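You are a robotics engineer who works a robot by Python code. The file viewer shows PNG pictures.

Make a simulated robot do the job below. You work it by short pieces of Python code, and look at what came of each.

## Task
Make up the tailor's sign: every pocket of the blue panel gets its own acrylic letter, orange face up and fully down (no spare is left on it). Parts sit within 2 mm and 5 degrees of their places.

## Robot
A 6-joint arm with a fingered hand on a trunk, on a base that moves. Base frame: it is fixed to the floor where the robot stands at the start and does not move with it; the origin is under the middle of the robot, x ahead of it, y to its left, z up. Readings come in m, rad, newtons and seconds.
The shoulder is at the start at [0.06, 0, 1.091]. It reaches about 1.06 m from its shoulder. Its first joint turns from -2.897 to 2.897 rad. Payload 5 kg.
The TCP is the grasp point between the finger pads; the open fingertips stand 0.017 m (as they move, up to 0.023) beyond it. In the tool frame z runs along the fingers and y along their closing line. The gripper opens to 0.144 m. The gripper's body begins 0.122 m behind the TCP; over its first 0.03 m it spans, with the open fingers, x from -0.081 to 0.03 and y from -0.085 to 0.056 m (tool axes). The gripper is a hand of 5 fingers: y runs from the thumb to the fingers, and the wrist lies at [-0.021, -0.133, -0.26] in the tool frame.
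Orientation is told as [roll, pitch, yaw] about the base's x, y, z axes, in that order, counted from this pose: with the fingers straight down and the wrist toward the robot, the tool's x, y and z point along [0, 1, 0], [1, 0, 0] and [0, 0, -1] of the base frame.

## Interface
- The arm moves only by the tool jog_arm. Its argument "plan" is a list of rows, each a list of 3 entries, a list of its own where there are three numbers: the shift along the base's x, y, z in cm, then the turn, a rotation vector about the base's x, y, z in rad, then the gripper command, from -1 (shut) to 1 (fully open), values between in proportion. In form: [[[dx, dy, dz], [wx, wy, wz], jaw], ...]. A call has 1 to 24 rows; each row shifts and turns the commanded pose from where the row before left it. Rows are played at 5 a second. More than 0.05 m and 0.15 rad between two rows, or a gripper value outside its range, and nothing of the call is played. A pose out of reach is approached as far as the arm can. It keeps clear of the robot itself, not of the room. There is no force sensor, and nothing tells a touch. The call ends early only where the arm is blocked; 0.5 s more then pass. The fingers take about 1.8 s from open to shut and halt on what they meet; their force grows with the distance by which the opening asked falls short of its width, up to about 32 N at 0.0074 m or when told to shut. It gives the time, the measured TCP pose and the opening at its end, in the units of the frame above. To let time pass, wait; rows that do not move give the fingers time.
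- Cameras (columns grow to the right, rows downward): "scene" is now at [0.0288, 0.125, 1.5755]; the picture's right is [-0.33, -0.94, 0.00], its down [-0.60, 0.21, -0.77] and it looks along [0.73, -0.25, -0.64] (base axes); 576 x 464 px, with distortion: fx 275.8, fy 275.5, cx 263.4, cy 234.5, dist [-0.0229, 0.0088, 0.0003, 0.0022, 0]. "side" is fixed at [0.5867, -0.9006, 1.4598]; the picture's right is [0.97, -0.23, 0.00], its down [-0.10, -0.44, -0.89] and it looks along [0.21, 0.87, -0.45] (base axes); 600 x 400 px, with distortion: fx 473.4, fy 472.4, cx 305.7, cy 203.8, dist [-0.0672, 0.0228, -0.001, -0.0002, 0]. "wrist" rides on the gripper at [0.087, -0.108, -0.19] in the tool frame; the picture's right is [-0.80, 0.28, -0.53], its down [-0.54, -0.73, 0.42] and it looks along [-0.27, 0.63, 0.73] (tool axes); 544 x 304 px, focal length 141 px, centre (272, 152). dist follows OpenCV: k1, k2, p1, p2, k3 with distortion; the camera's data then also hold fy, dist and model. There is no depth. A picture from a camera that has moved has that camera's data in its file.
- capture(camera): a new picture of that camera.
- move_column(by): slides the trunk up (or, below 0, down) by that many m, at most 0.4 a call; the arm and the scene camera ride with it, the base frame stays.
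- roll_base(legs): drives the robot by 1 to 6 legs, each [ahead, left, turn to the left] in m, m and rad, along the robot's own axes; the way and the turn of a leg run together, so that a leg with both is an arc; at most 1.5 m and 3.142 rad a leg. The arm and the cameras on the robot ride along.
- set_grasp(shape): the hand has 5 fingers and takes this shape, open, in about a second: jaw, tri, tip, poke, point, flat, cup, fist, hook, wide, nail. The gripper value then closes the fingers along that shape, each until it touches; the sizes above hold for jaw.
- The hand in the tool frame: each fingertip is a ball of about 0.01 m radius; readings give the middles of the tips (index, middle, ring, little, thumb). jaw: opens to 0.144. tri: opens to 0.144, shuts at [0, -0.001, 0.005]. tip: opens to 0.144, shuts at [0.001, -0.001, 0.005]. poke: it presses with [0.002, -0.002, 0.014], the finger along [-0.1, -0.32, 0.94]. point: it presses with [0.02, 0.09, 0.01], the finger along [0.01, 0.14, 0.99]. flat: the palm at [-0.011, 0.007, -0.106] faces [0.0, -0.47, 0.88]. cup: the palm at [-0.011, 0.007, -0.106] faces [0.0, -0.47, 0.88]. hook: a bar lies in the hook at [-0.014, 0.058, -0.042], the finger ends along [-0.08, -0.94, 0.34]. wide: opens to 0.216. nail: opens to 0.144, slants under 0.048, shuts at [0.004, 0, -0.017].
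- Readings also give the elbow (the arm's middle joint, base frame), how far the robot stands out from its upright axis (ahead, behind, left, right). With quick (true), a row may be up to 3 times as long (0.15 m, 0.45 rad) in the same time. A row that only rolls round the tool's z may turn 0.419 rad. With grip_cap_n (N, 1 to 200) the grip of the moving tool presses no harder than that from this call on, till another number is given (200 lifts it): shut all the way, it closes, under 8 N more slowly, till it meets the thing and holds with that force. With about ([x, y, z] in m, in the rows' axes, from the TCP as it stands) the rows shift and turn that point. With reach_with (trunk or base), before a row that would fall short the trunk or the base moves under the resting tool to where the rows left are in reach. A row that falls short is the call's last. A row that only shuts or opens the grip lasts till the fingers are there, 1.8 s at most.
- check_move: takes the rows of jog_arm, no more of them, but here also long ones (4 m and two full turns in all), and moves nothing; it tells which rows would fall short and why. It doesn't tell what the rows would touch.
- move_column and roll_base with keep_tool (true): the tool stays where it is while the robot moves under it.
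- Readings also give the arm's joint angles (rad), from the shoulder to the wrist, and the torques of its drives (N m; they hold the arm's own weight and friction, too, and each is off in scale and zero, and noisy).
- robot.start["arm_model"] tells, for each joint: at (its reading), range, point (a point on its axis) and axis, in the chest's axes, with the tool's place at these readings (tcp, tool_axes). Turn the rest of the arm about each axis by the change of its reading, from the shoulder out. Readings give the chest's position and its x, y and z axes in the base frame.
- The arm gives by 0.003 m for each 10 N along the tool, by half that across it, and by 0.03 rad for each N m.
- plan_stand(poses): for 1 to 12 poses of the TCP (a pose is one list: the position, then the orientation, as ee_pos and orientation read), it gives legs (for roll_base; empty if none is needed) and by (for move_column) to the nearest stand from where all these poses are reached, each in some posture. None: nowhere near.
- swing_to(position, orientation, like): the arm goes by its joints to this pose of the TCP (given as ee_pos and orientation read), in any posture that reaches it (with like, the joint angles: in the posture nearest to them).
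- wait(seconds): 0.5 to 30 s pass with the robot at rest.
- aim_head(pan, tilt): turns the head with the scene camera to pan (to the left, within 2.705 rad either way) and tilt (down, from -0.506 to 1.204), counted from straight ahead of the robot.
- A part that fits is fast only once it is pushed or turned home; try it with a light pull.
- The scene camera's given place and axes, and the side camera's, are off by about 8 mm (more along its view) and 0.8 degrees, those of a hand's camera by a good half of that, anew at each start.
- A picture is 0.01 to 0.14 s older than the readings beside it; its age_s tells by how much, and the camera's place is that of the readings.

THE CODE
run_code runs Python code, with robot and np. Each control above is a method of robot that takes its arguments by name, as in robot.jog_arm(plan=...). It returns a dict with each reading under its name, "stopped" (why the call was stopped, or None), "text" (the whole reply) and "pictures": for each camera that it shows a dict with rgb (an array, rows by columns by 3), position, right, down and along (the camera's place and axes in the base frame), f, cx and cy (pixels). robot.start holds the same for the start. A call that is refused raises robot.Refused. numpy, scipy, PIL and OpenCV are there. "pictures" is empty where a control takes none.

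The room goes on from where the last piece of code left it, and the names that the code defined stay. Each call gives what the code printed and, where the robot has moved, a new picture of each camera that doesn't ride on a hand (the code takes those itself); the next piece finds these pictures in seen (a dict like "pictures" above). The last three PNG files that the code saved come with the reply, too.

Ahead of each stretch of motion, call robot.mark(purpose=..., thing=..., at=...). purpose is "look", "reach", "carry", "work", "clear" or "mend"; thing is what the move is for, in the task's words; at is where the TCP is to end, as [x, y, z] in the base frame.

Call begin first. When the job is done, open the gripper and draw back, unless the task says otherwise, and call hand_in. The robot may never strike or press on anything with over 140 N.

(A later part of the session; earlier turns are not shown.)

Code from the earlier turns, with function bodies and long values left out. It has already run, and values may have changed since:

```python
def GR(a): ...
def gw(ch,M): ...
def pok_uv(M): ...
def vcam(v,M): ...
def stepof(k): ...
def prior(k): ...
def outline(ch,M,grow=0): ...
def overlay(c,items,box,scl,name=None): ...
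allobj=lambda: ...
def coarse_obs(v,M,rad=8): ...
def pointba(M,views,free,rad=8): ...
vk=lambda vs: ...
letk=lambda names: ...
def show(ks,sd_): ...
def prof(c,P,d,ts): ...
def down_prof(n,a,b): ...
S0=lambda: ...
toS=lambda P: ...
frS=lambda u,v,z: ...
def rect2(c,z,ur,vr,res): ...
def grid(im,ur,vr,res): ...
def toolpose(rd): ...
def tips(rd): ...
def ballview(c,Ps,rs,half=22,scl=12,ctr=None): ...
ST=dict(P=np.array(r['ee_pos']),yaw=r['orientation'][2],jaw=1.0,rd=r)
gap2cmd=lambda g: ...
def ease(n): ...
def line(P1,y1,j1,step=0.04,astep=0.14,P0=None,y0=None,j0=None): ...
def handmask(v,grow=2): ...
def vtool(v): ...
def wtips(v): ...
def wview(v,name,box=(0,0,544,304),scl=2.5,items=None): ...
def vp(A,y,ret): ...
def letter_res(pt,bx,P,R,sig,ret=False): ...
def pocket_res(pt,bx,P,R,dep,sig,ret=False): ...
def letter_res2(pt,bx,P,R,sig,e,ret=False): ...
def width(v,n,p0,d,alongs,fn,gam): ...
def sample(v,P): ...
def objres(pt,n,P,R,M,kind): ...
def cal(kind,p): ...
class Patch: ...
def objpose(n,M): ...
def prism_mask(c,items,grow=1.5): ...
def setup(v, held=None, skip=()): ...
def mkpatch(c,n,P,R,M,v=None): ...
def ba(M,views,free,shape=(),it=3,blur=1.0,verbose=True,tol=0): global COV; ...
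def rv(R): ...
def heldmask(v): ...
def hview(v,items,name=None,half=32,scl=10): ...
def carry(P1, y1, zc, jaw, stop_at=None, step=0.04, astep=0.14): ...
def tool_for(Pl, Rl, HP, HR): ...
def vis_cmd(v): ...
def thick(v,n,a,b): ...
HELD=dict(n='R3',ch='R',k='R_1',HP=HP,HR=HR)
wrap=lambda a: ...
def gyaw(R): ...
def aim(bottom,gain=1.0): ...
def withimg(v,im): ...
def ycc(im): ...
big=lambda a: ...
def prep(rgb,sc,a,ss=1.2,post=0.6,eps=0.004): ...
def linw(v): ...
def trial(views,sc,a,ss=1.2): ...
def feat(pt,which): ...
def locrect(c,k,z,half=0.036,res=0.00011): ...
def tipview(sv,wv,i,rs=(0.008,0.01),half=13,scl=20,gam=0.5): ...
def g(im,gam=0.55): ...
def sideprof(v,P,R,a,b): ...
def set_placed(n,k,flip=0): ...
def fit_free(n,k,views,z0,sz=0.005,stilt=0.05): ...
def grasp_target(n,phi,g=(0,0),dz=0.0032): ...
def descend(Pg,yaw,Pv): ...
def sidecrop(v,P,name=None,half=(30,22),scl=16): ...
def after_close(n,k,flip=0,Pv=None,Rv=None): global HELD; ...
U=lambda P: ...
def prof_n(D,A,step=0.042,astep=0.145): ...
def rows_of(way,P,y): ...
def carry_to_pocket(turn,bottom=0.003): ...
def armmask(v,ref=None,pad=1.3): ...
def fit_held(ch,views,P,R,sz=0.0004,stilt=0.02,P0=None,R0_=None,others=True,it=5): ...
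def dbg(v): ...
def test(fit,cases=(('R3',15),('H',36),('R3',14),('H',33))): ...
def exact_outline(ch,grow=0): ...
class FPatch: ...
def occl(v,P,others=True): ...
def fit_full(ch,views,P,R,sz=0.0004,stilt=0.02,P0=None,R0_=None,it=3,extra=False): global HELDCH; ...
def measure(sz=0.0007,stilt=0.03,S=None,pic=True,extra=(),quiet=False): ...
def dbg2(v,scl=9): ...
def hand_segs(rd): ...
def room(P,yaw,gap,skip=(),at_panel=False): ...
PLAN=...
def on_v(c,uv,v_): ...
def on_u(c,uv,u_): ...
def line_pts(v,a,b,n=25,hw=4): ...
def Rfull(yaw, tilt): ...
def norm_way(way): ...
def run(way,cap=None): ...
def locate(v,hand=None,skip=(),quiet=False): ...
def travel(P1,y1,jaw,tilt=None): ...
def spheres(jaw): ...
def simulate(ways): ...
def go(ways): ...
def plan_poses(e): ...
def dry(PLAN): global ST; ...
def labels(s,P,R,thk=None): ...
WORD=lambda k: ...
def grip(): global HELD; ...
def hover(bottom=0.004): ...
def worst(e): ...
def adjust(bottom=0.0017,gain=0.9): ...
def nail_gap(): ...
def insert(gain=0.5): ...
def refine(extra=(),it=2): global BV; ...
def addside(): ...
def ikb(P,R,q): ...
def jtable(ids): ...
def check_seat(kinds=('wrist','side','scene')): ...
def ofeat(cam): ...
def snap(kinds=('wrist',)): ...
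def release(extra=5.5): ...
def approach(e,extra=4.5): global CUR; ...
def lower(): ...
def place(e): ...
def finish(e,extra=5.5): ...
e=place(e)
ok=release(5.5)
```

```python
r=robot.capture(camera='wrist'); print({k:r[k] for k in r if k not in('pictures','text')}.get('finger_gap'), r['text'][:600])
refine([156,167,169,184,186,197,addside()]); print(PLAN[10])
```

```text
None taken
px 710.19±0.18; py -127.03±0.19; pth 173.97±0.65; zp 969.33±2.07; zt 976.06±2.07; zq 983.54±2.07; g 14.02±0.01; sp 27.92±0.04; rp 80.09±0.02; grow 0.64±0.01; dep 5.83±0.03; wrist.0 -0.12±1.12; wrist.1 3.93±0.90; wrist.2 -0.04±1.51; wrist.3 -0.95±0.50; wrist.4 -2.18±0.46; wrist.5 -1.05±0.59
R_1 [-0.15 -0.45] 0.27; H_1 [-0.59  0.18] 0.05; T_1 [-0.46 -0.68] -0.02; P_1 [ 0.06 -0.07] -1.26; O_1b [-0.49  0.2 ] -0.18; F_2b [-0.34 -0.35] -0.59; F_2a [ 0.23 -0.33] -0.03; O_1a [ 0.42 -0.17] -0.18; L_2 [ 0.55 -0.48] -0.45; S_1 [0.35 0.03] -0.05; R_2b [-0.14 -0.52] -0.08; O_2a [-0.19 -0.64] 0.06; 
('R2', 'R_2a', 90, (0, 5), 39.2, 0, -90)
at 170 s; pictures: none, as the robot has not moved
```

```python
approach(PLAN[10])
```

```text
R2 -> R_2a room [(4.3, 'I1'), (3.5, 'rim')]
  sim {'err': 0.0, 'smin': 0.08, 'dq': 0.15, 'vmax': 0.3095, 'umin': -0.076}
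 t 174.2 n 15 err [-1.2  0.5  0.7] [ 0.1 -0.  -0. ] gap 45.0 [-0.3 32.8  6.6] [ -1.2 -33.7   4. ] tq -31.36 -14.82 front 0.309 
  view 200 n 7 res 3.7 vis-cmd [-0.8 -0.1  0.8] [-0.    0.09 -0.12] sd [0.04 0.05 0.1 ] bad []
  letter vs model [ 0.12  0.06 -0.01] -0.15 [('wrist', 0.87, 2.9, 2.2)]
  sim {'err': 0.0, 'smin': 0.083, 'dq': 0.02, 'vmax': 0.3093, 'umin': 0.033}
 t 175.1 n 3 err [-2.1  0.3  1.3] [ 0.1 -0.  -0. ] gap 45.0 [-0.3 32.8  6.6] [ -1.2 -33.7   4. ] tq -32.57 -14.83 front 0.308 
  view 201 n 7 res 4.0 vis-cmd [-1.8 -0.2  2.7] [-0.14  0.1  -0.09] sd [0.03 0.03 0.08] bad []
  to target (tool axes) [0.9 0.2 2.2]
at 175 s; pictures: scene, side
```

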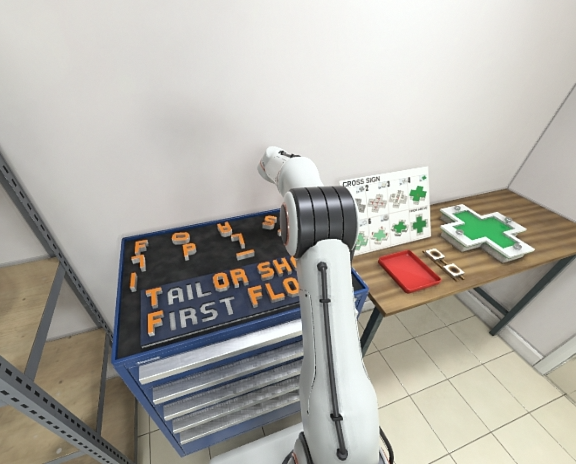

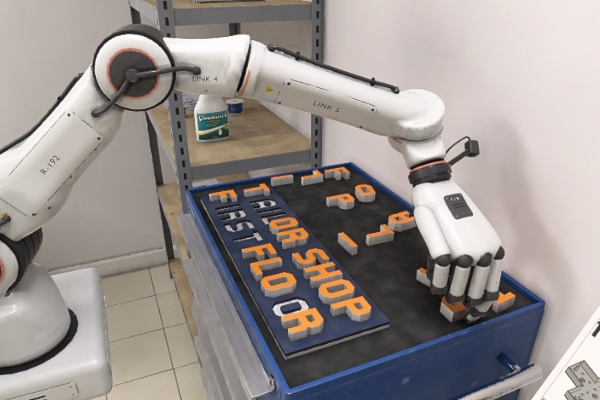

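```python
CUR['er']=CUR['er']*np.array([1,1,0.7])
grip(); e=hover(0.0035); print(e)
```

```text
t 176.6 n 2 err [-2.5 -0.   2. ] [ 0.1 -0.  -0. ] gap 38.3 [ 0.9 28.1  4.8] [ -0.1 -28.    3.3] tq -32.09 -15.21 front 0.308 
  view 203 n 6 res 3.4 vis-cmd [-2.5 -0.   0.7] [-0.06  0.1  -0.1 ] sd [0.03 0.02 0.07] bad []
  moved (tool axes) [ 0.5   1.27 -0.39] [0.42 0.62 0.24] [('wrist', 0.88, 2.5, 2.3), ('side', 0.37, 6.8, 5.4)]
  in hand [6.22 1.57 2.32]
  room at pocket [(64.1, 'O3'), (20.2, 'F2')]
  sim {'err': 0.0, 'smin': 0.059, 'dq': 0.29, 'vmax': 0.31, 'umin': -0.219}
 t 180.2 n 15 err [-1.   0.3  0.4] [-0.4 -0.2 -0.1] gap 35.5 [-0.4 28.5  5.6] [ -1.3 -28.1   3.9] tq -16.53 -16.97 front 0.152 
 t 184.3 n 16 err [-2.2  0.5  2.7] [-0.1  0.1 -0.1] gap 34.6 [-0.4 28.5  5.6] [ -1.3 -28.1   3.9] tq -16.96 -14.11 front 0.052 
  view 205 n 7 res 4.1 vis-cmd [-2.3 -1.1  1.1] [-0.05 -0.04 -0.17] sd [0.1  0.05 0.17] bad []
  wrist: du 1.23 dv -0.02 bottom 3.61 dyaw -0.13 tilt [ 1.9 -0.6] sd [0.14 0.3  0.47 0.57 0.56 0.36] slip [ 0.5  0.5 -0.5] [('wrist', 0.87, 2.8, 2.3)]
  both : du 1.34 dv 0.11 bottom 3.74 dyaw -0.26 tilt [ 2.1 -0.9] sd [0.1  0.16 0.21 0.39 0.47 0.31] slip [ 0.6  0.6 -0.4] [('wrist', 0.87, 2.8, 2.3), ('side', 0.26, 6.6, 2.2)]
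[ 1.33875085  0.11320284  3.7429896  -0.25818313]
at 184 s; pictures: scene, side, b.png, a.png
```

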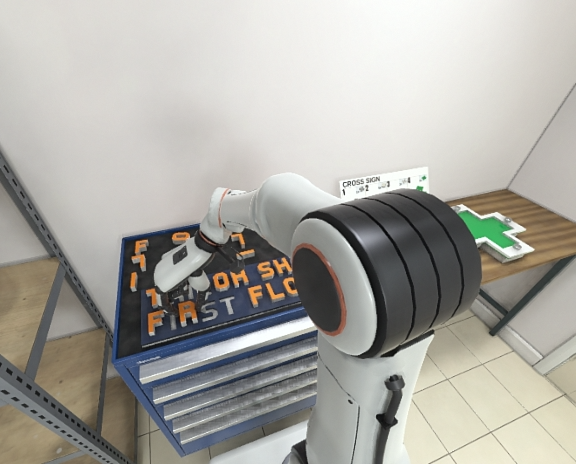

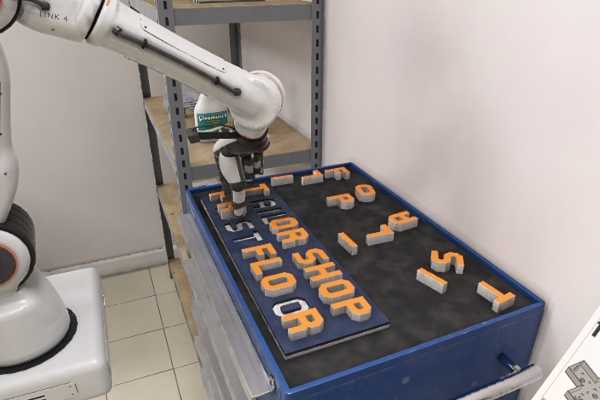

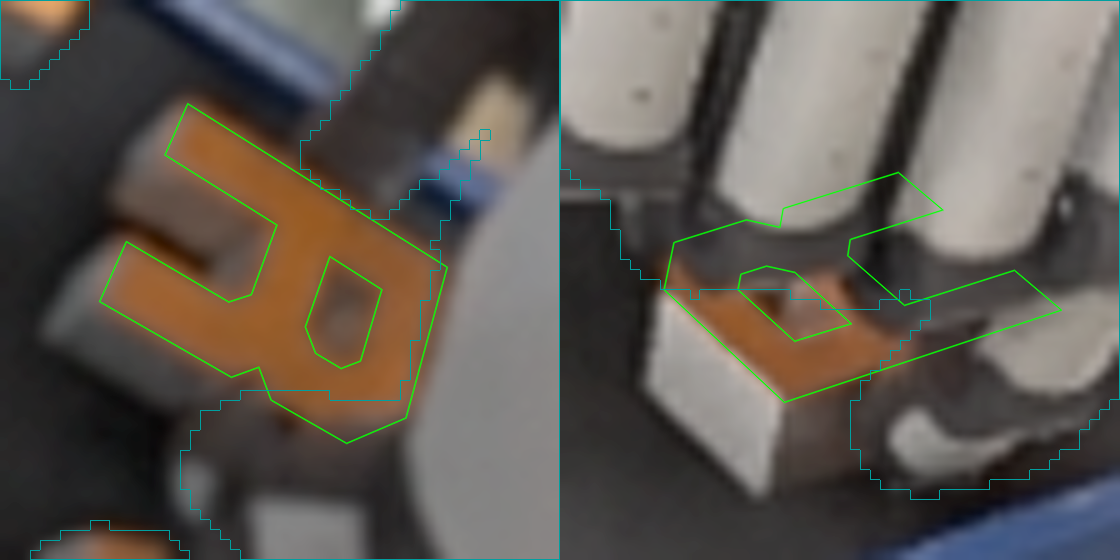

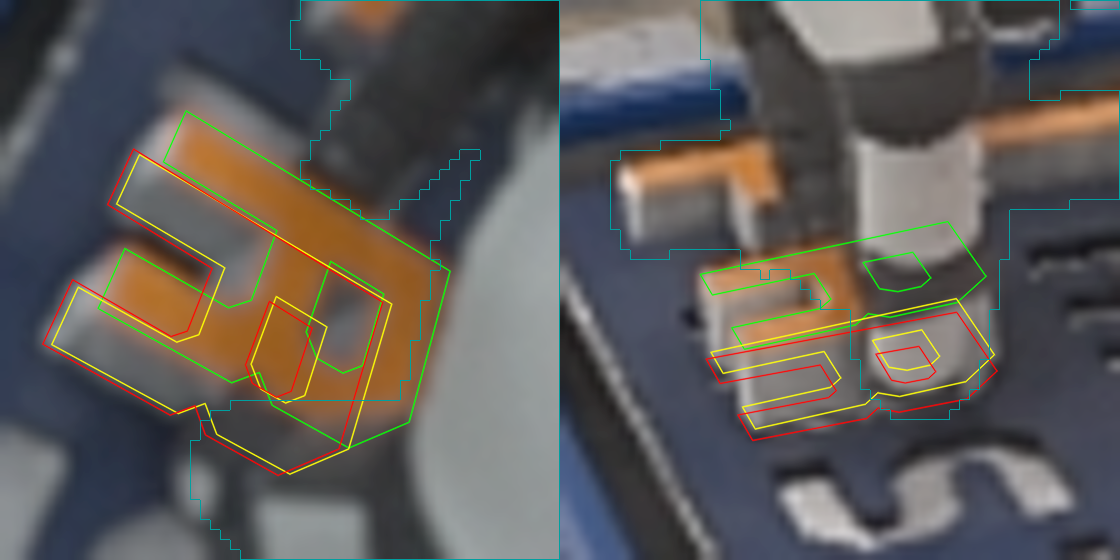

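```python
e=adjust(0.002); print('worst',worst(e))
if worst(e)<1.1:
    e=insert(0.85); print(e); ok=finish(e); print(ok)
```

```text
t 184.8 n 1 err [-1.7 -1.3  0.7] [-0.1  0.2 -0.3] gap 34.6 [-0.4 28.5  5.6] [  0.3 -27.9   3.8] tq -17.26 -13.66 front 0.052 
  view 207 n 7 res 5.0 vis-cmd [-2.1 -2.   1. ] [-0.03  0.02 -0.43] sd [0.11 0.05 0.19] bad []
  wrist: du 0.79 dv -0.25 bottom 1.49 dyaw 0.27 tilt [ 1.3 -0.7] sd [0.12 0.27 0.4  0.44 0.46 0.3 ] slip [ 0.4  0.6 -0.8] [('wrist', 0.85, 2.7, 1.9)]
  both : du 1.01 dv -0.18 bottom 1.80 dyaw 0.16 tilt [ 1.7 -0.8] sd [0.09 0.14 0.19 0.34 0.45 0.27] slip [ 0.5  0.5 -0.5] [('wrist', 0.86, 2.7, 1.9), ('side', 0.29, 7.1, 2.2)]
worst 1.0916888724146372
 t 185.4 n 2 err [-1.6 -1.6  2. ] [-0.1  0.1 -0.2] gap 34.6 [-0.4 28.5  5.6] [  0.8 -28.2   3.7] tq -15.63 -12.49 front 0.052 
  view 209 n 7 res 4.6 vis-cmd [-1.7 -1.2  2.1] [-0.06 -0.07 -0.27] sd [0.11 0.05 0.18] bad []
  wrist: du -0.39 dv -0.87 bottom -0.34 dyaw -1.15 tilt [-1.3 -0.7] sd [0.1  0.19 0.3  0.56 0.48 0.32] slip [ 0.7  0.1 -0.2] [('wrist', 0.87, 2.3, 2.1)]
  both : du -0.44 dv -0.75 bottom -0.43 dyaw -1.08 tilt [-1.2 -0.6] sd [0.08 0.14 0.17 0.38 0.38 0.29] slip [ 0.7  0.2 -0.3] [('wrist', 0.86, 2.4, 2.0), ('side', 0.28, 7.5, 2.7)]
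  nail gap 1.16
[-0.43662187 -0.74863752 -0.42629238 -1.08220698]
  NOT IN
False
at 185 s; pictures: scene, side, a.png
```

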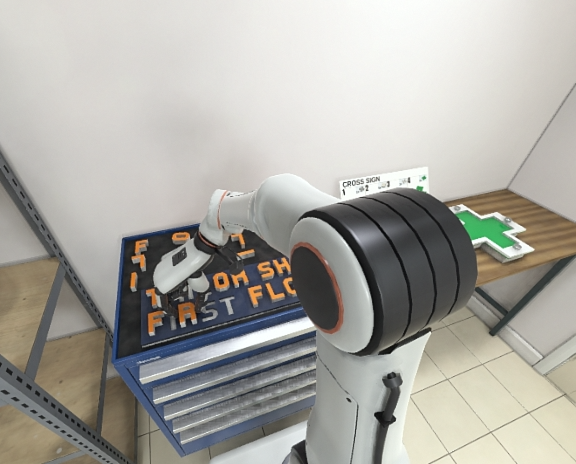

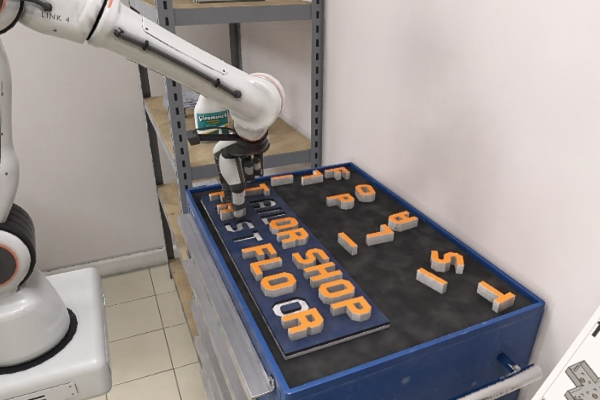

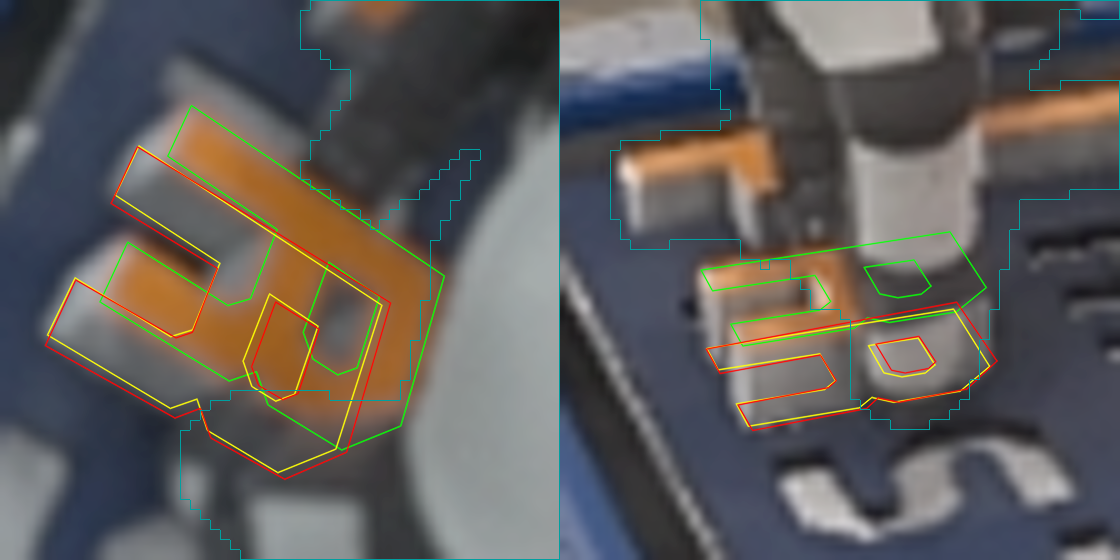

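```python
P1,y1=aim(0,1.0); P1[2]=ST['P'][2]+0.0002
print((P1-ST['P'])*1000,np.degrees(y1-ST['yaw']))
run([(P1,y1,-1.0)]); e=measure(quiet=True,sz=0.0015); print(e, nail_gap()*1000)
```

```text
[ 0.80370794 -0.17968307  0.2       ] 1.0822069805795158
 t 185.9 n 1 err [-1.9 -1.5  1.7] [ 0.2  0.  -0.3] gap 34.6 [-0.4 28.5  5.6] [  0.8 -28.2   3.7] tq -15.79 -12.8 front 0.052 
  view 211 n 7 res 4.7 vis-cmd [-1.9 -1.1  1.4] [ 0.1   0.01 -0.73] sd [0.11 0.05 0.2 ] bad []
  wrist: du -0.21 dv -0.38 bottom -0.95 dyaw -0.88 tilt [-0.9 -0.3] sd [0.13 0.31 0.46 0.51 0.54 0.35] slip [ 0.8 -0.  -0.3] [('wrist', 0.87, 2.5, 2.3)]
  both : du -0.26 dv -0.28 bottom -0.99 dyaw -0.73 tilt [-0.9 -0.5] sd [0.1  0.17 0.23 0.41 0.49 0.31] slip [ 0.7  0.1 -0.4] [('wrist', 0.87, 2.7, 2.3), ('side', 0.29, 6.0, 2.9)]
[-0.26494172 -0.28454435 -0.99428934 -0.73366812] 0.6791875120952772
at 186 s; pictures: scene, side, a.png
```

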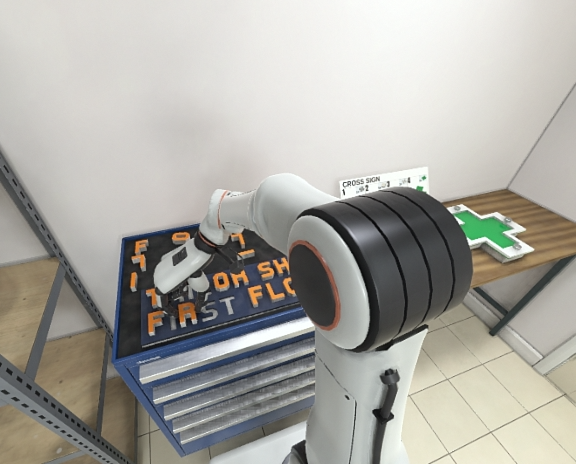

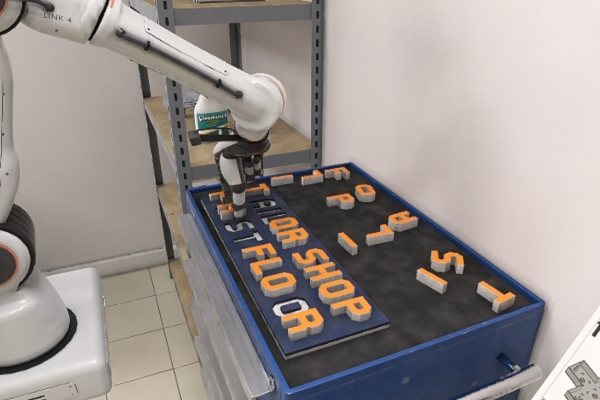

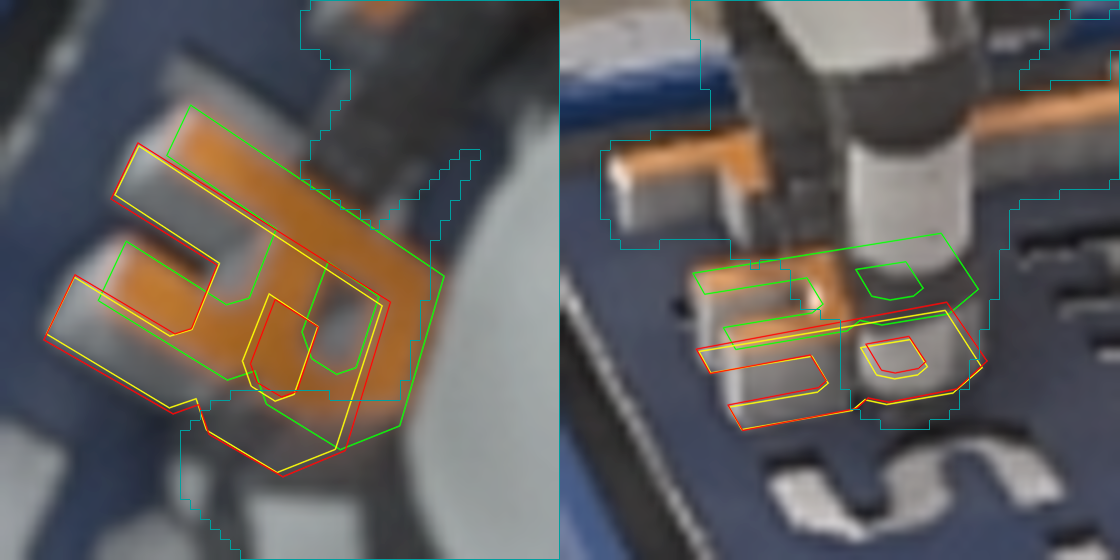

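```python
ok=finish(e); print(ok)
```

```text
t 187.4 n 1 err [-0.8 -0.5  0.8] [ 0.   0.1 -0.3] gap 45.5 [-0.4 32.   5.9] [  0.1 -33.4   4.4] tq -17.05 -13.5 front 0.052 
  view 213 n 7 res 4.4 vis-cmd [-1.8 -1.4 -0.3] [-0.05  0.   -0.31] sd [0.11 0.05 0.2 ] bad []
  RELEASED du -0.22 dv 0.12 top 13.84 dyaw 0.29 tilt [-0.1 -0.1] sd [0.1  0.15 0.2  0.41 0.47 0.3 ] [('wrist', 0.93, 2.5, 2.1), ('side', 0.32, 6.8, 3.0)]
  seated True
True
at 187 s; pictures: scene, side, c.png
```

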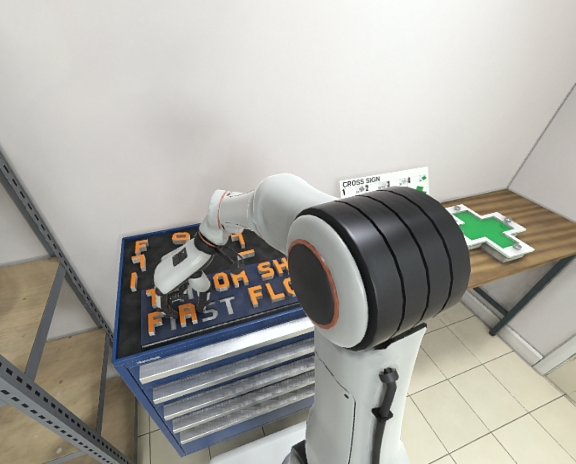

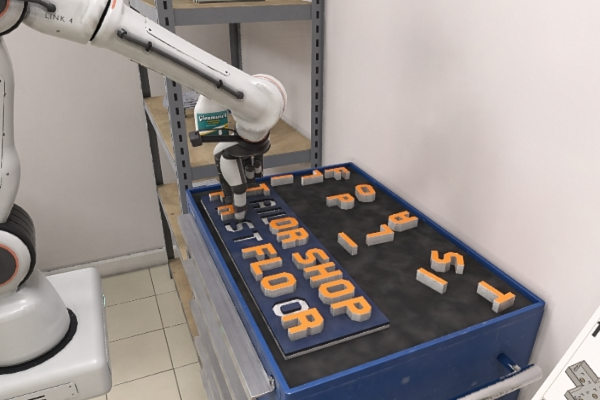

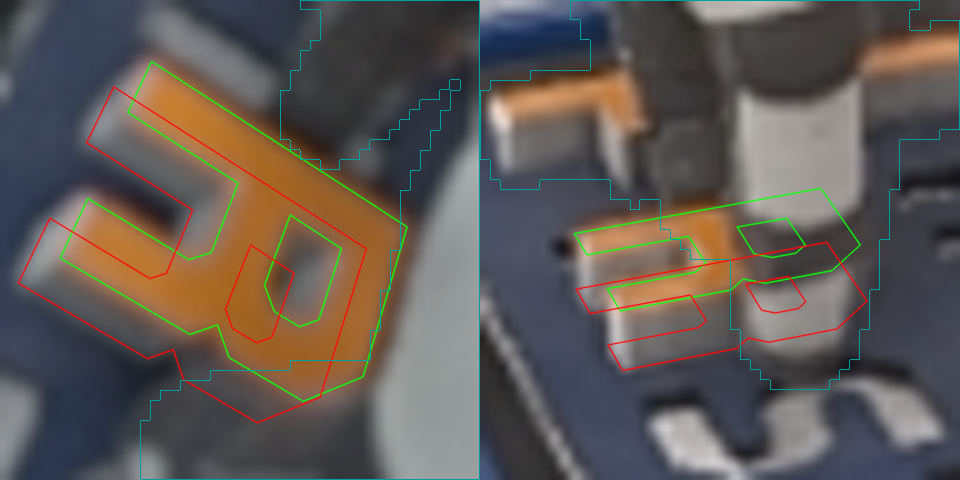

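```python
approach(PLAN[11])
```

```text
O2 -> O_2b room [(23.6, 'P1'), (43.3, 'rim')]
  sim {'err': 0.0, 'smin': 0.085, 'dq': 0.08, 'vmax': 0.3335, 'umin': -0.223}
 t 191.2 n 16 err [-2.2  1.1  3.4] [-0.1  0.1 -0.1] gap 59.1 [ 0.  40.2  5.8] [  0.1 -40.6   3.8] tq -31.14 -16.17 front 0.336 
  view 215 n 6 res 3.0 vis-cmd [-2.8 -0.3  2.4] [-0.09 -0.03 -0.17] sd [0.08 0.08 0.13] bad []
  letter vs model [-0.02  0.04  0.  ] -0.44 [('wrist', 0.94, 3.0, 2.3)]
  sim {'err': 0.0, 'smin': 0.083, 'dq': 0.02, 'vmax': 0.3346, 'umin': -0.219}
 t 192.3 n 3 err [-2.2  1.2  1.5] [-0.   0.2  0. ] gap 59.1 [ 0.  40.2  5.8] [  0.1 -40.6   3.8] tq -31.39 -15.95 front 0.337 
  view 216 n 5 res 3.2 vis-cmd [-3.3 -1.2  1.3] [ 0.03 -0.03 -0.24] sd [0.11 0.13 0.16] bad []
  to target (tool axes) [-0.7  0.9  0.5]
at 192 s; pictures: scene, side
```

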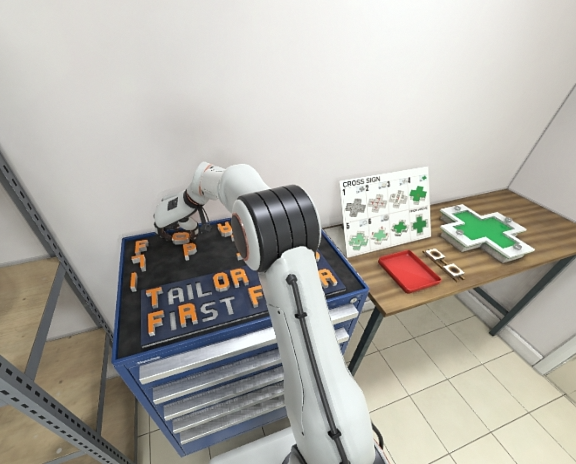

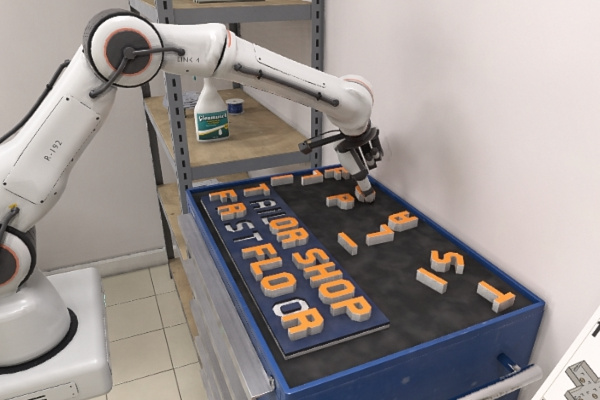

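```python
grip()
```

```text
t 193.6 n 2 err [-2.7  0.3  1.8] [ 0.1 -0.  -0.2] gap 51.5 [ 0.1 35.8  6.1] [  0.1 -37.1   3.9] tq -31.83 -16.31 front 0.336 
  view 218 n 4 res 3.1 vis-cmd [-3.3 -0.7  1.1] [ 0.04 -0.02 -0.18] sd [0.11 0.14 0.19] bad []
  moved (tool axes) [ 0.65  1.21 -0.34] [0.3  0.19 0.23] [('wrist', 0.83, 3.1, 2.4)]
  in hand [-1.49  0.97  3.64]
at 194 s; pictures: scene, side, b.png
```

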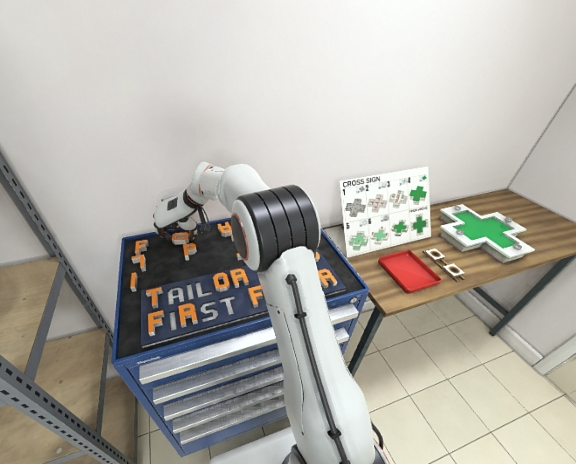

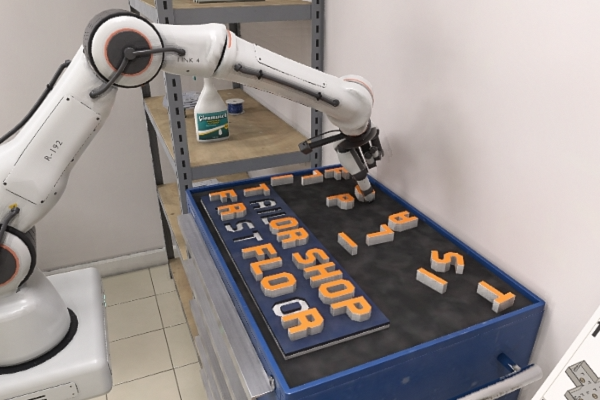

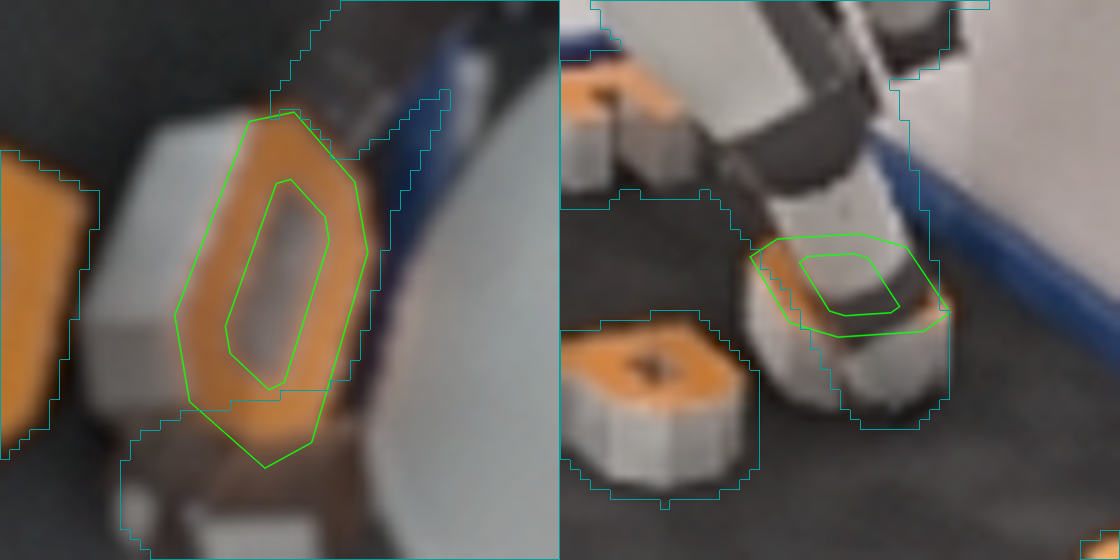

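```python
e=hover(0.004); print(e)
```

```text
room at pocket [(27.6, 'O1'), (3.0, 'O4')]
  sim {'err': 0.0, 'smin': 0.03, 'dq': 0.22, 'vmax': 0.3355, 'umin': -0.218}
 t 198.8 n 20 err [-0.7 -0.8  1.8] [-0.2 -0.   0. ] gap 51.0 [ 0.1 35.8  6.1] [ -0.6 -37.4   3.6] tq -9.33 -15.42 front 0.028 
  view 220 n 14 res 3.3 vis-cmd [-2.5 -1.1  2.5] [-0.21 -0.04 -0.15] sd [0.06 0.02 0.1 ] bad []
  wrist: du 1.09 dv -1.39 bottom 6.43 dyaw 0.04 tilt [-0.1  0. ] sd [0.41 0.4  0.49 0.87 0.59 1.12] slip [0.7 0.1 0.5] [('wrist', 0.59, 2.8, 2.1)]
  both : du 2.51 dv -1.16 bottom 5.58 dyaw 0.35 tilt [-0.6 -1.2] sd [0.14 0.15 0.11 0.54 0.37 0.5 ] slip [ 1.7  0.5 -0.4] [('wrist', 0.6, 2.8, 2.1), ('side', 0.51, 3.9, 2.2)]
[ 2.51389782 -1.15793579  5.57502194  0.35387395]
at 199 s; pictures: scene, side, a.png
```

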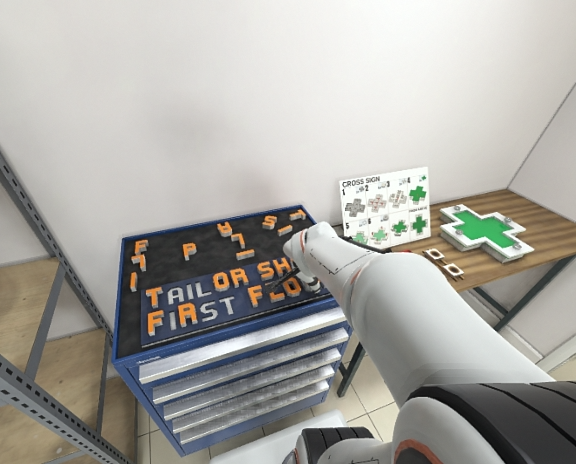

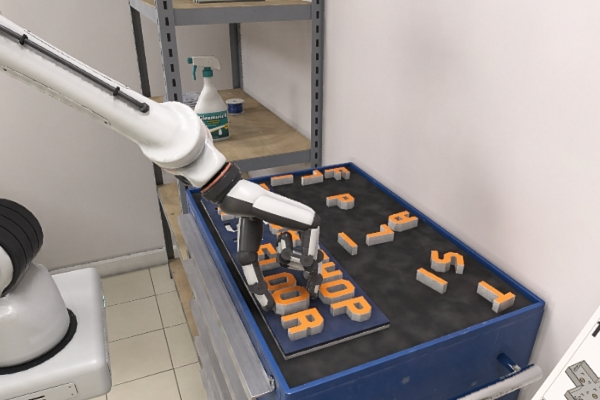

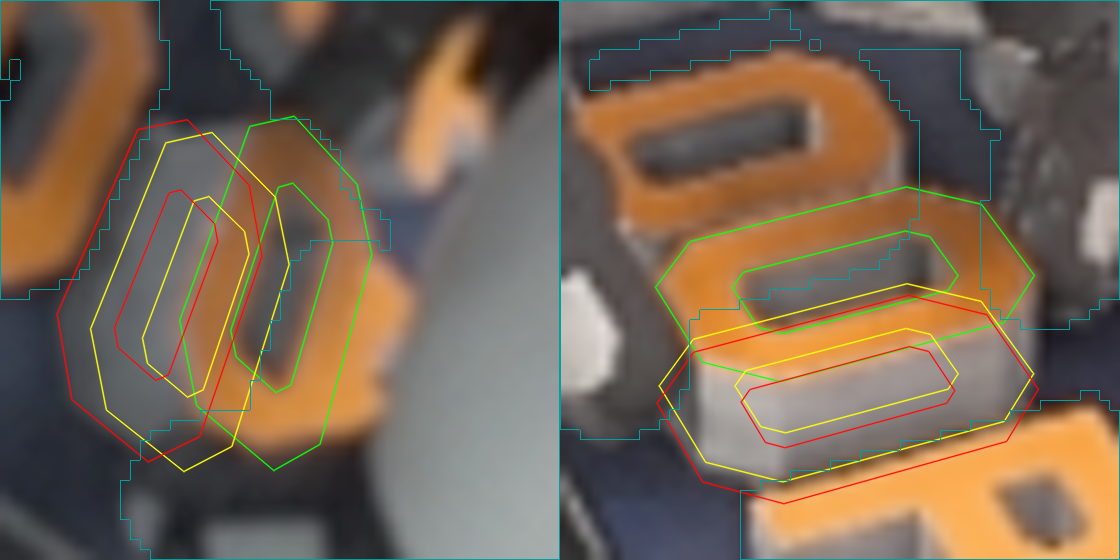

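```python
HELD['HP']=HELD['Rv'].T@(HELD['Pl']-HELD['Pv']); HELD['HR']=HELD['Rv'].T@HELD['Rl']
e=adjust(0.002); print(e,'worst',worst(e),'nail gap',nail_gap()*1000)
```

```text
t 199.3 n 1 err [ 0.5 -1.5  2.3] [-0.2  0.1  0.2] gap 51.0 [ 0.1 35.8  6.1] [ -0.6 -37.4   3.6] tq -9.75 -16.09 front 0.028 
  view 222 n 14 res 3.5 vis-cmd [-3.2 -1.6  3.3] [-0.24 -0.06  0.17] sd [0.06 0.02 0.1 ] bad []
  wrist: du 0.50 dv -0.16 bottom 2.74 dyaw 1.05 tilt [ 0.2 -0.9] sd [0.38 0.42 0.35 0.78 0.49 0.9 ] slip [-0.   0.4 -0.1] [('wrist', 0.63, 2.8, 1.9)]
  both : du 0.77 dv -0.71 bottom 2.73 dyaw 0.41 tilt [-0.4 -1. ] sd [0.12 0.14 0.09 0.48 0.33 0.45] slip [ 0.2  0.1 -0.2] [('wrist', 0.62, 2.8, 1.8), ('side', 0.54, 4.0, 1.9)]
[ 0.76600332 -0.70544182  2.72538453  0.40918234] worst 0.9659675279027122 nail gap 4.691643533368303
at 199 s; pictures: scene, side, a.png
```

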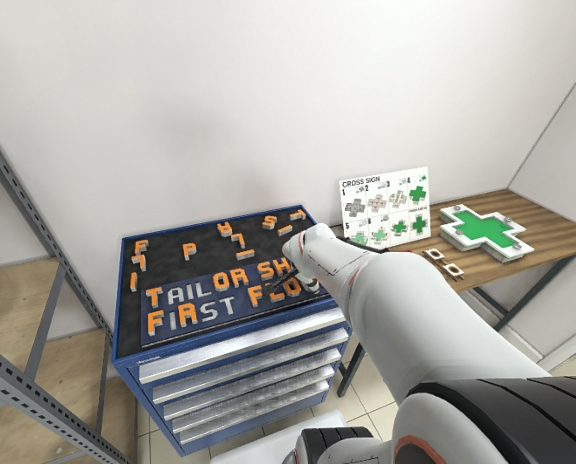

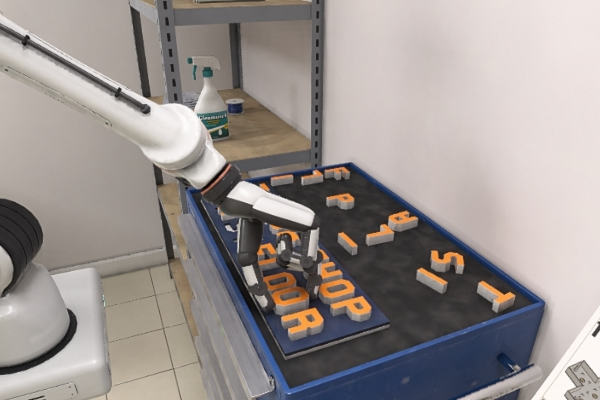

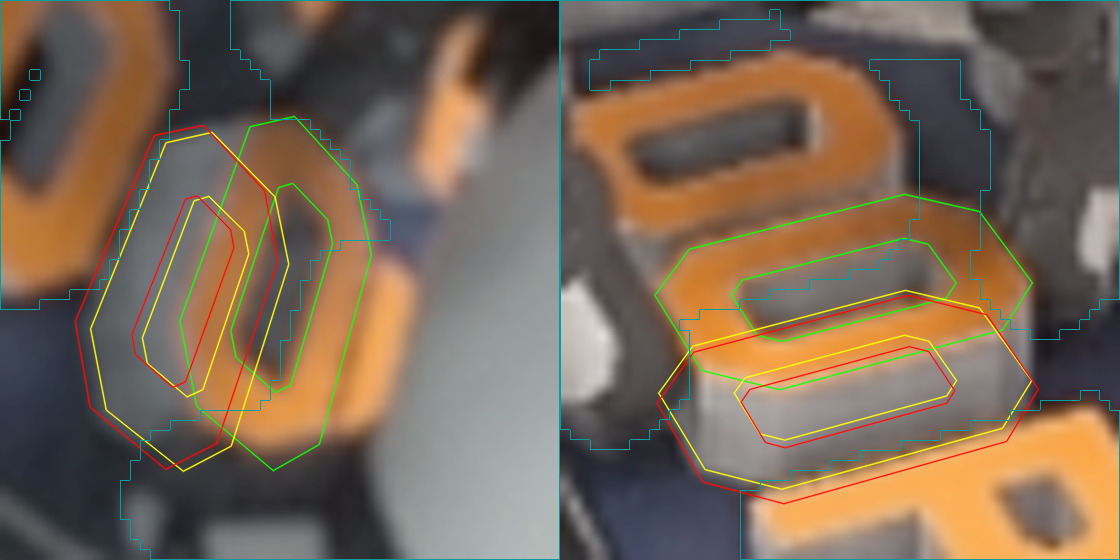

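```python
e=insert(0.9); print(e)
```

```text
t 200.0 n 2 err [ 0.  -0.4  3.3] [-0.2 -0.1  0.2] gap 51.0 [-0.4 35.1  5.7] [ -2.1 -37.5   4.1] tq -7.34 -12.96 front 0.029 
  view 224 n 13 res 3.5 vis-cmd [-2.8 -0.5  4.7] [-0.26 -0.12  0.01] sd [0.06 0.02 0.1 ] bad []
  wrist: du 0.36 dv 1.50 bottom -1.01 dyaw 0.39 tilt [ 0.5 -0.4] sd [0.4  0.41 0.48 0.64 0.48 0.8 ] slip [ 1.7  0.7 -0.7] [('wrist', 0.64, 3.1, 2.0)]
  both : du -0.98 dv 0.49 bottom 0.27 dyaw 0.11 tilt [ 0.3 -0.3] sd [0.12 0.14 0.11 0.52 0.34 0.51] slip [ 0.4 -0.2  0.6] [('wrist', 0.64, 3.4, 2.0), ('side', 0.57, 3.7, 2.7)]
  nail gap 1.50
[-0.97847844  0.49071333  0.26551672  0.10648669]
at 200 s; pictures: scene, side, a.png
```

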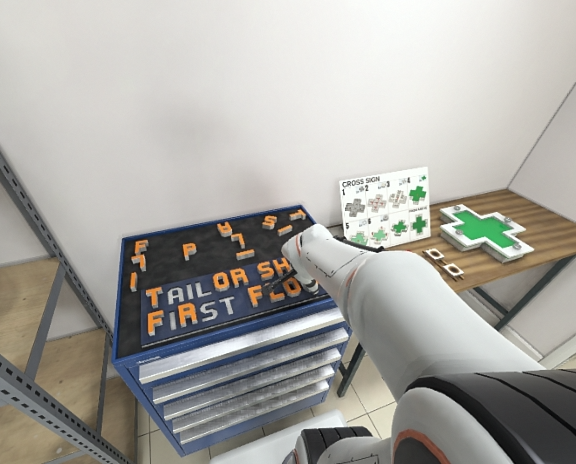

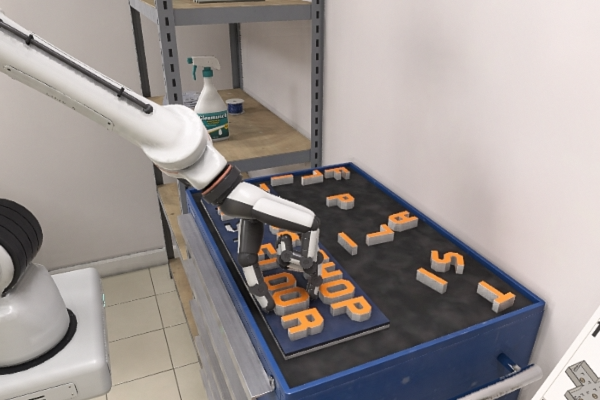

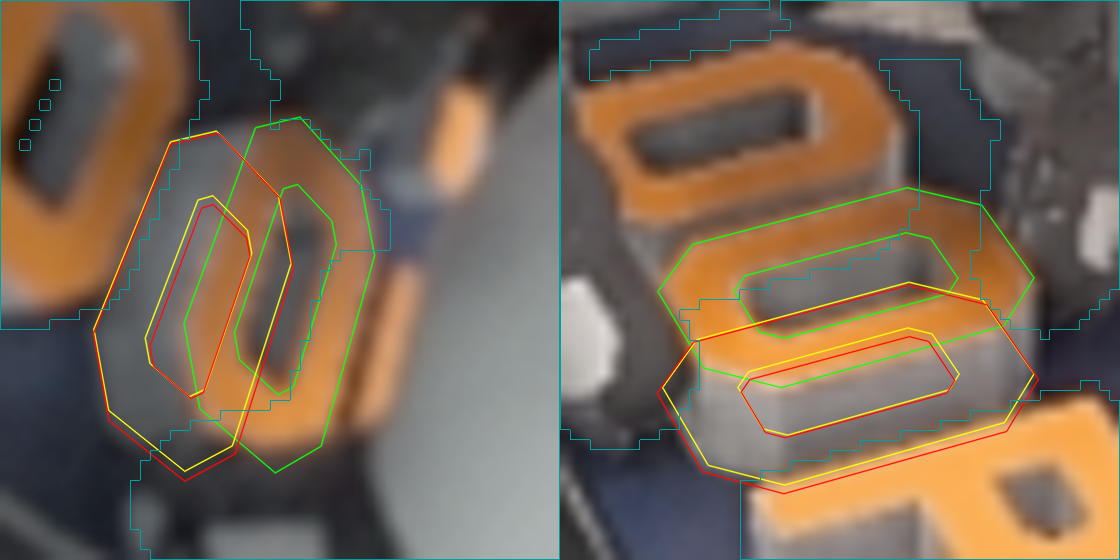

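```python
P1,y1=aim(0,0.9); P1[2]=ST['P'][2]+0.0008
print((P1-ST['P'])*1000,np.degrees(y1-ST['yaw']))
run([(P1,ST['yaw'],-1.0)]); e=measure(quiet=True,sz=0.0015); print(e, nail_gap()*1000)
```

```text
[-0.27558642 -0.9405782   0.8       ] -0.09583801843550453
 t 200.5 n 1 err [-0.1  0.1  2.6] [-0.2 -0.2  0.2] gap 50.8 [ 0.7 36.1  6.7] [ -2.1 -37.5   4.1] tq -7.55 -13.55 front 0.029 
  view 226 n 13 res 3.6 vis-cmd [-2.5  0.3  3.9] [-0.28 -0.31  0.1 ] sd [0.06 0.02 0.1 ] bad []
  wrist: du -0.41 dv 0.88 bottom -0.31 dyaw 0.03 tilt [ 0.3 -0. ] sd [0.3  0.33 0.34 0.8  0.47 0.95] slip [0.8 0.2 0. ] [('wrist', 0.64, 3.2, 1.9)]
  both : du -1.01 dv 0.45 bottom 0.16 dyaw 0.38 tilt [0.2 0. ] sd [0.11 0.14 0.1  0.54 0.29 0.49] slip [ 0.3 -0.2  0.5] [('wrist', 0.64, 3.2, 2.0), ('side', 0.56, 3.6, 2.1)]
[-1.00765034  0.44781882  0.15782933  0.37502384] 1.4425203793796832
at 200 s; pictures: scene, side, a.png
```

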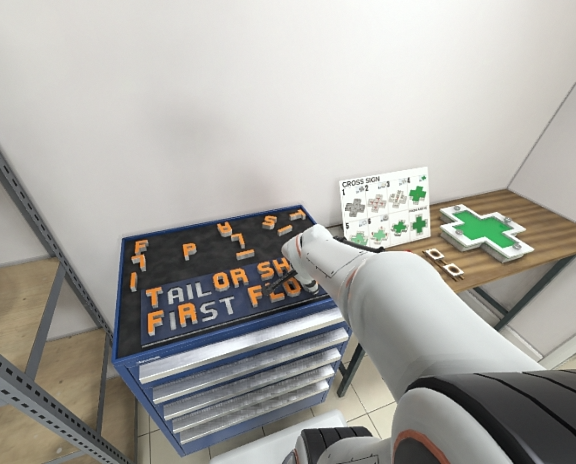

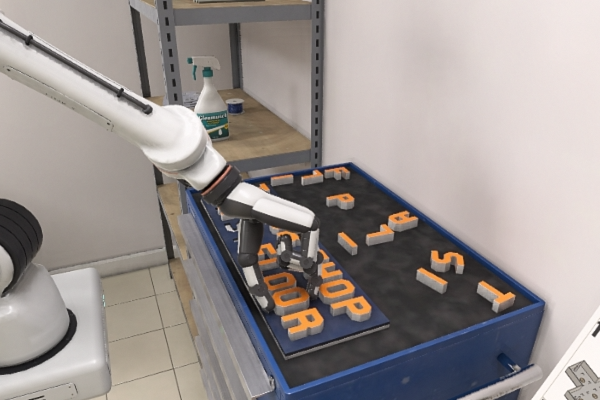

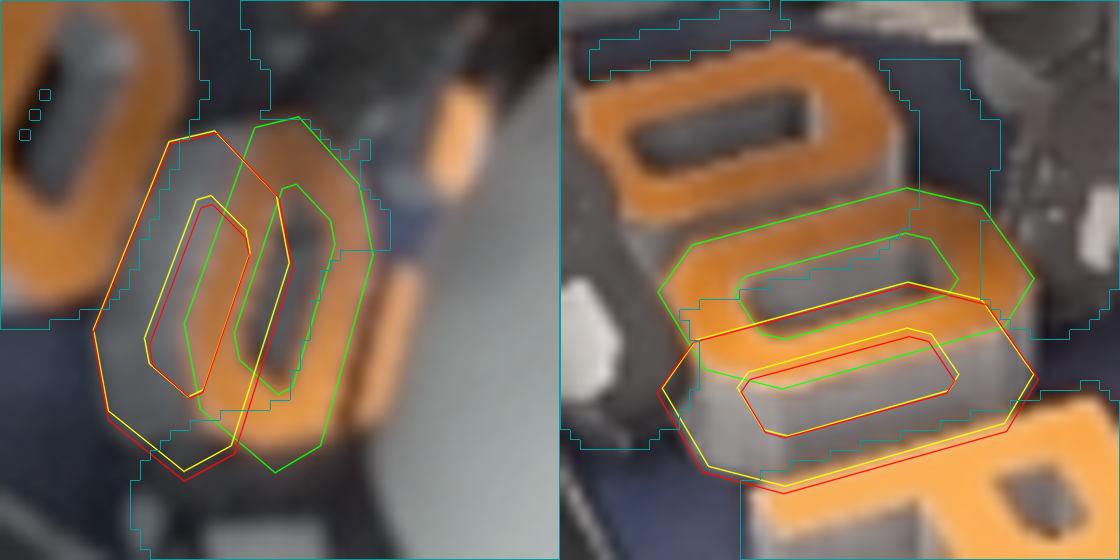

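```python
P1=ST['P']+[0,0,0.0010]
run([(P1,ST['yaw'],-1.0)]); e=measure(quiet=True,sz=0.0015); print(e, nail_gap()*1000)
```

```text
t 201.2 n 1 err [-2.1 -1.2  3.8] [-0.2 -0.1  0.2] gap 50.7 [ 0.7 36.1  6.7] [ -1.3 -37.1   4.4] tq -7.43 -14.01 front 0.030 
  view 228 n 13 res 3.5 vis-cmd [-3.4 -0.1  3.2] [-0.26 -0.17  0.04] sd [0.06 0.02 0.1 ] bad []
  wrist: du 0.34 dv 0.99 bottom -1.14 dyaw 0.64 tilt [ 0.5 -0.1] sd [0.46 0.44 0.56 0.62 0.49 0.81] slip [ 1.4  1.2 -1.1] [('wrist', 0.64, 3.1, 1.9)]
  both : du -0.68 dv -0.17 bottom 0.08 dyaw 0.23 tilt [-0.2 -0.7] sd [0.12 0.14 0.1  0.52 0.33 0.57] slip [0.2 0.3 0.1] [('wrist', 0.65, 3.1, 2.0), ('side', 0.57, 4.3, 2.8)]
[-0.67959771 -0.16943791  0.08417134  0.22790765] 1.7550661776272598
at 201 s; pictures: scene, side, a.png
```

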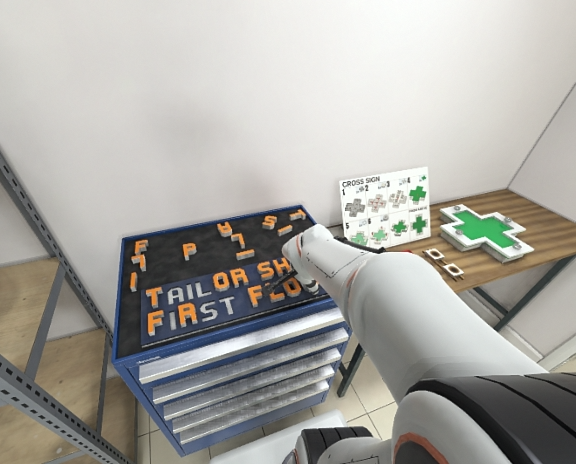

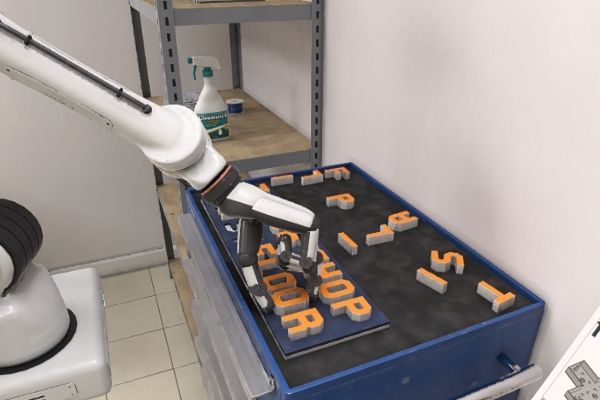

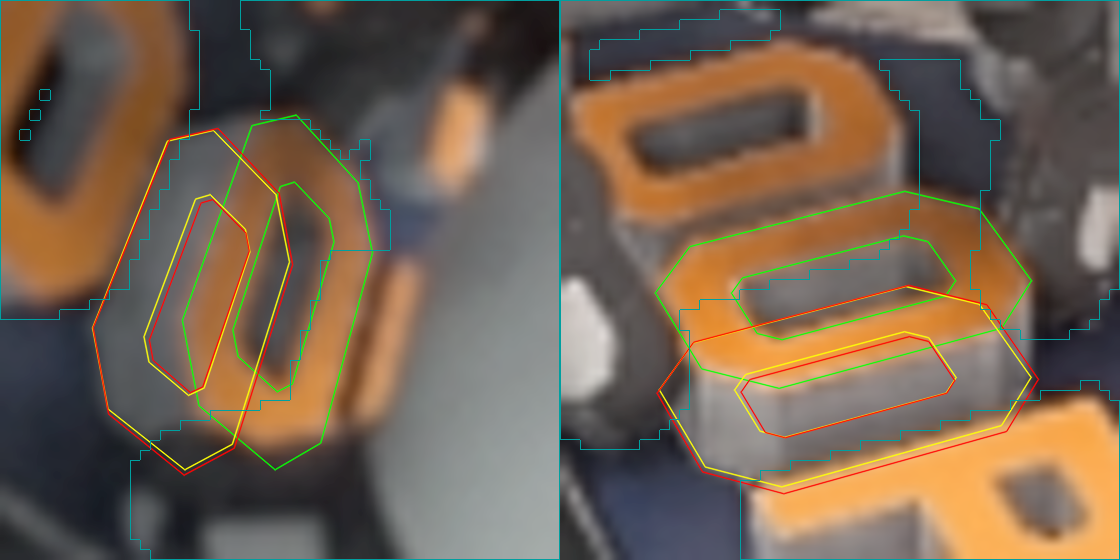

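```python
P1,y1=aim(0,1.2); P1[2]=ST['P'][2]
print((P1-ST['P'])*1000)
run([(P1,ST['yaw'],-1.0)]); e=measure(quiet=True,sz=0.0015); print(e, nail_gap()*1000)
```

```text
[ 0.3673899  -0.75435653  0.        ]
 t 201.6 n 1 err [-2.2 -0.9  3.7] [-0.2 -0.1  0.2] gap 50.7 [ 0.7 36.1  6.7] [ -1.3 -37.1   4.4] tq -7.56 -14.42 front 0.029 
  view 230 n 13 res 3.3 vis-cmd [-3.5  0.6  3.1] [-0.24 -0.18  0.05] sd [0.06 0.02 0.1 ] bad []
  wrist: du -0.50 dv 0.66 bottom -0.43 dyaw 0.73 tilt [0.7 0.1] sd [0.38 0.47 0.49 0.69 0.56 0.9 ] slip [ 0.5  0.5 -0.2] [('wrist', 0.64, 2.8, 2.1)]
  both : du -0.97 dv -0.27 bottom 0.08 dyaw 0.31 tilt [-0.3 -0.2] sd [0.13 0.12 0.11 0.46 0.32 0.48] slip [-0.1 -0.1  0.3] [('wrist', 0.65, 2.8, 2.2), ('side', 0.56, 3.6, 2.3)]
[-0.96654389 -0.26694358  0.08373214  0.30998359] 1.6061413153309196
at 202 s; pictures: scene, side, a.png
```

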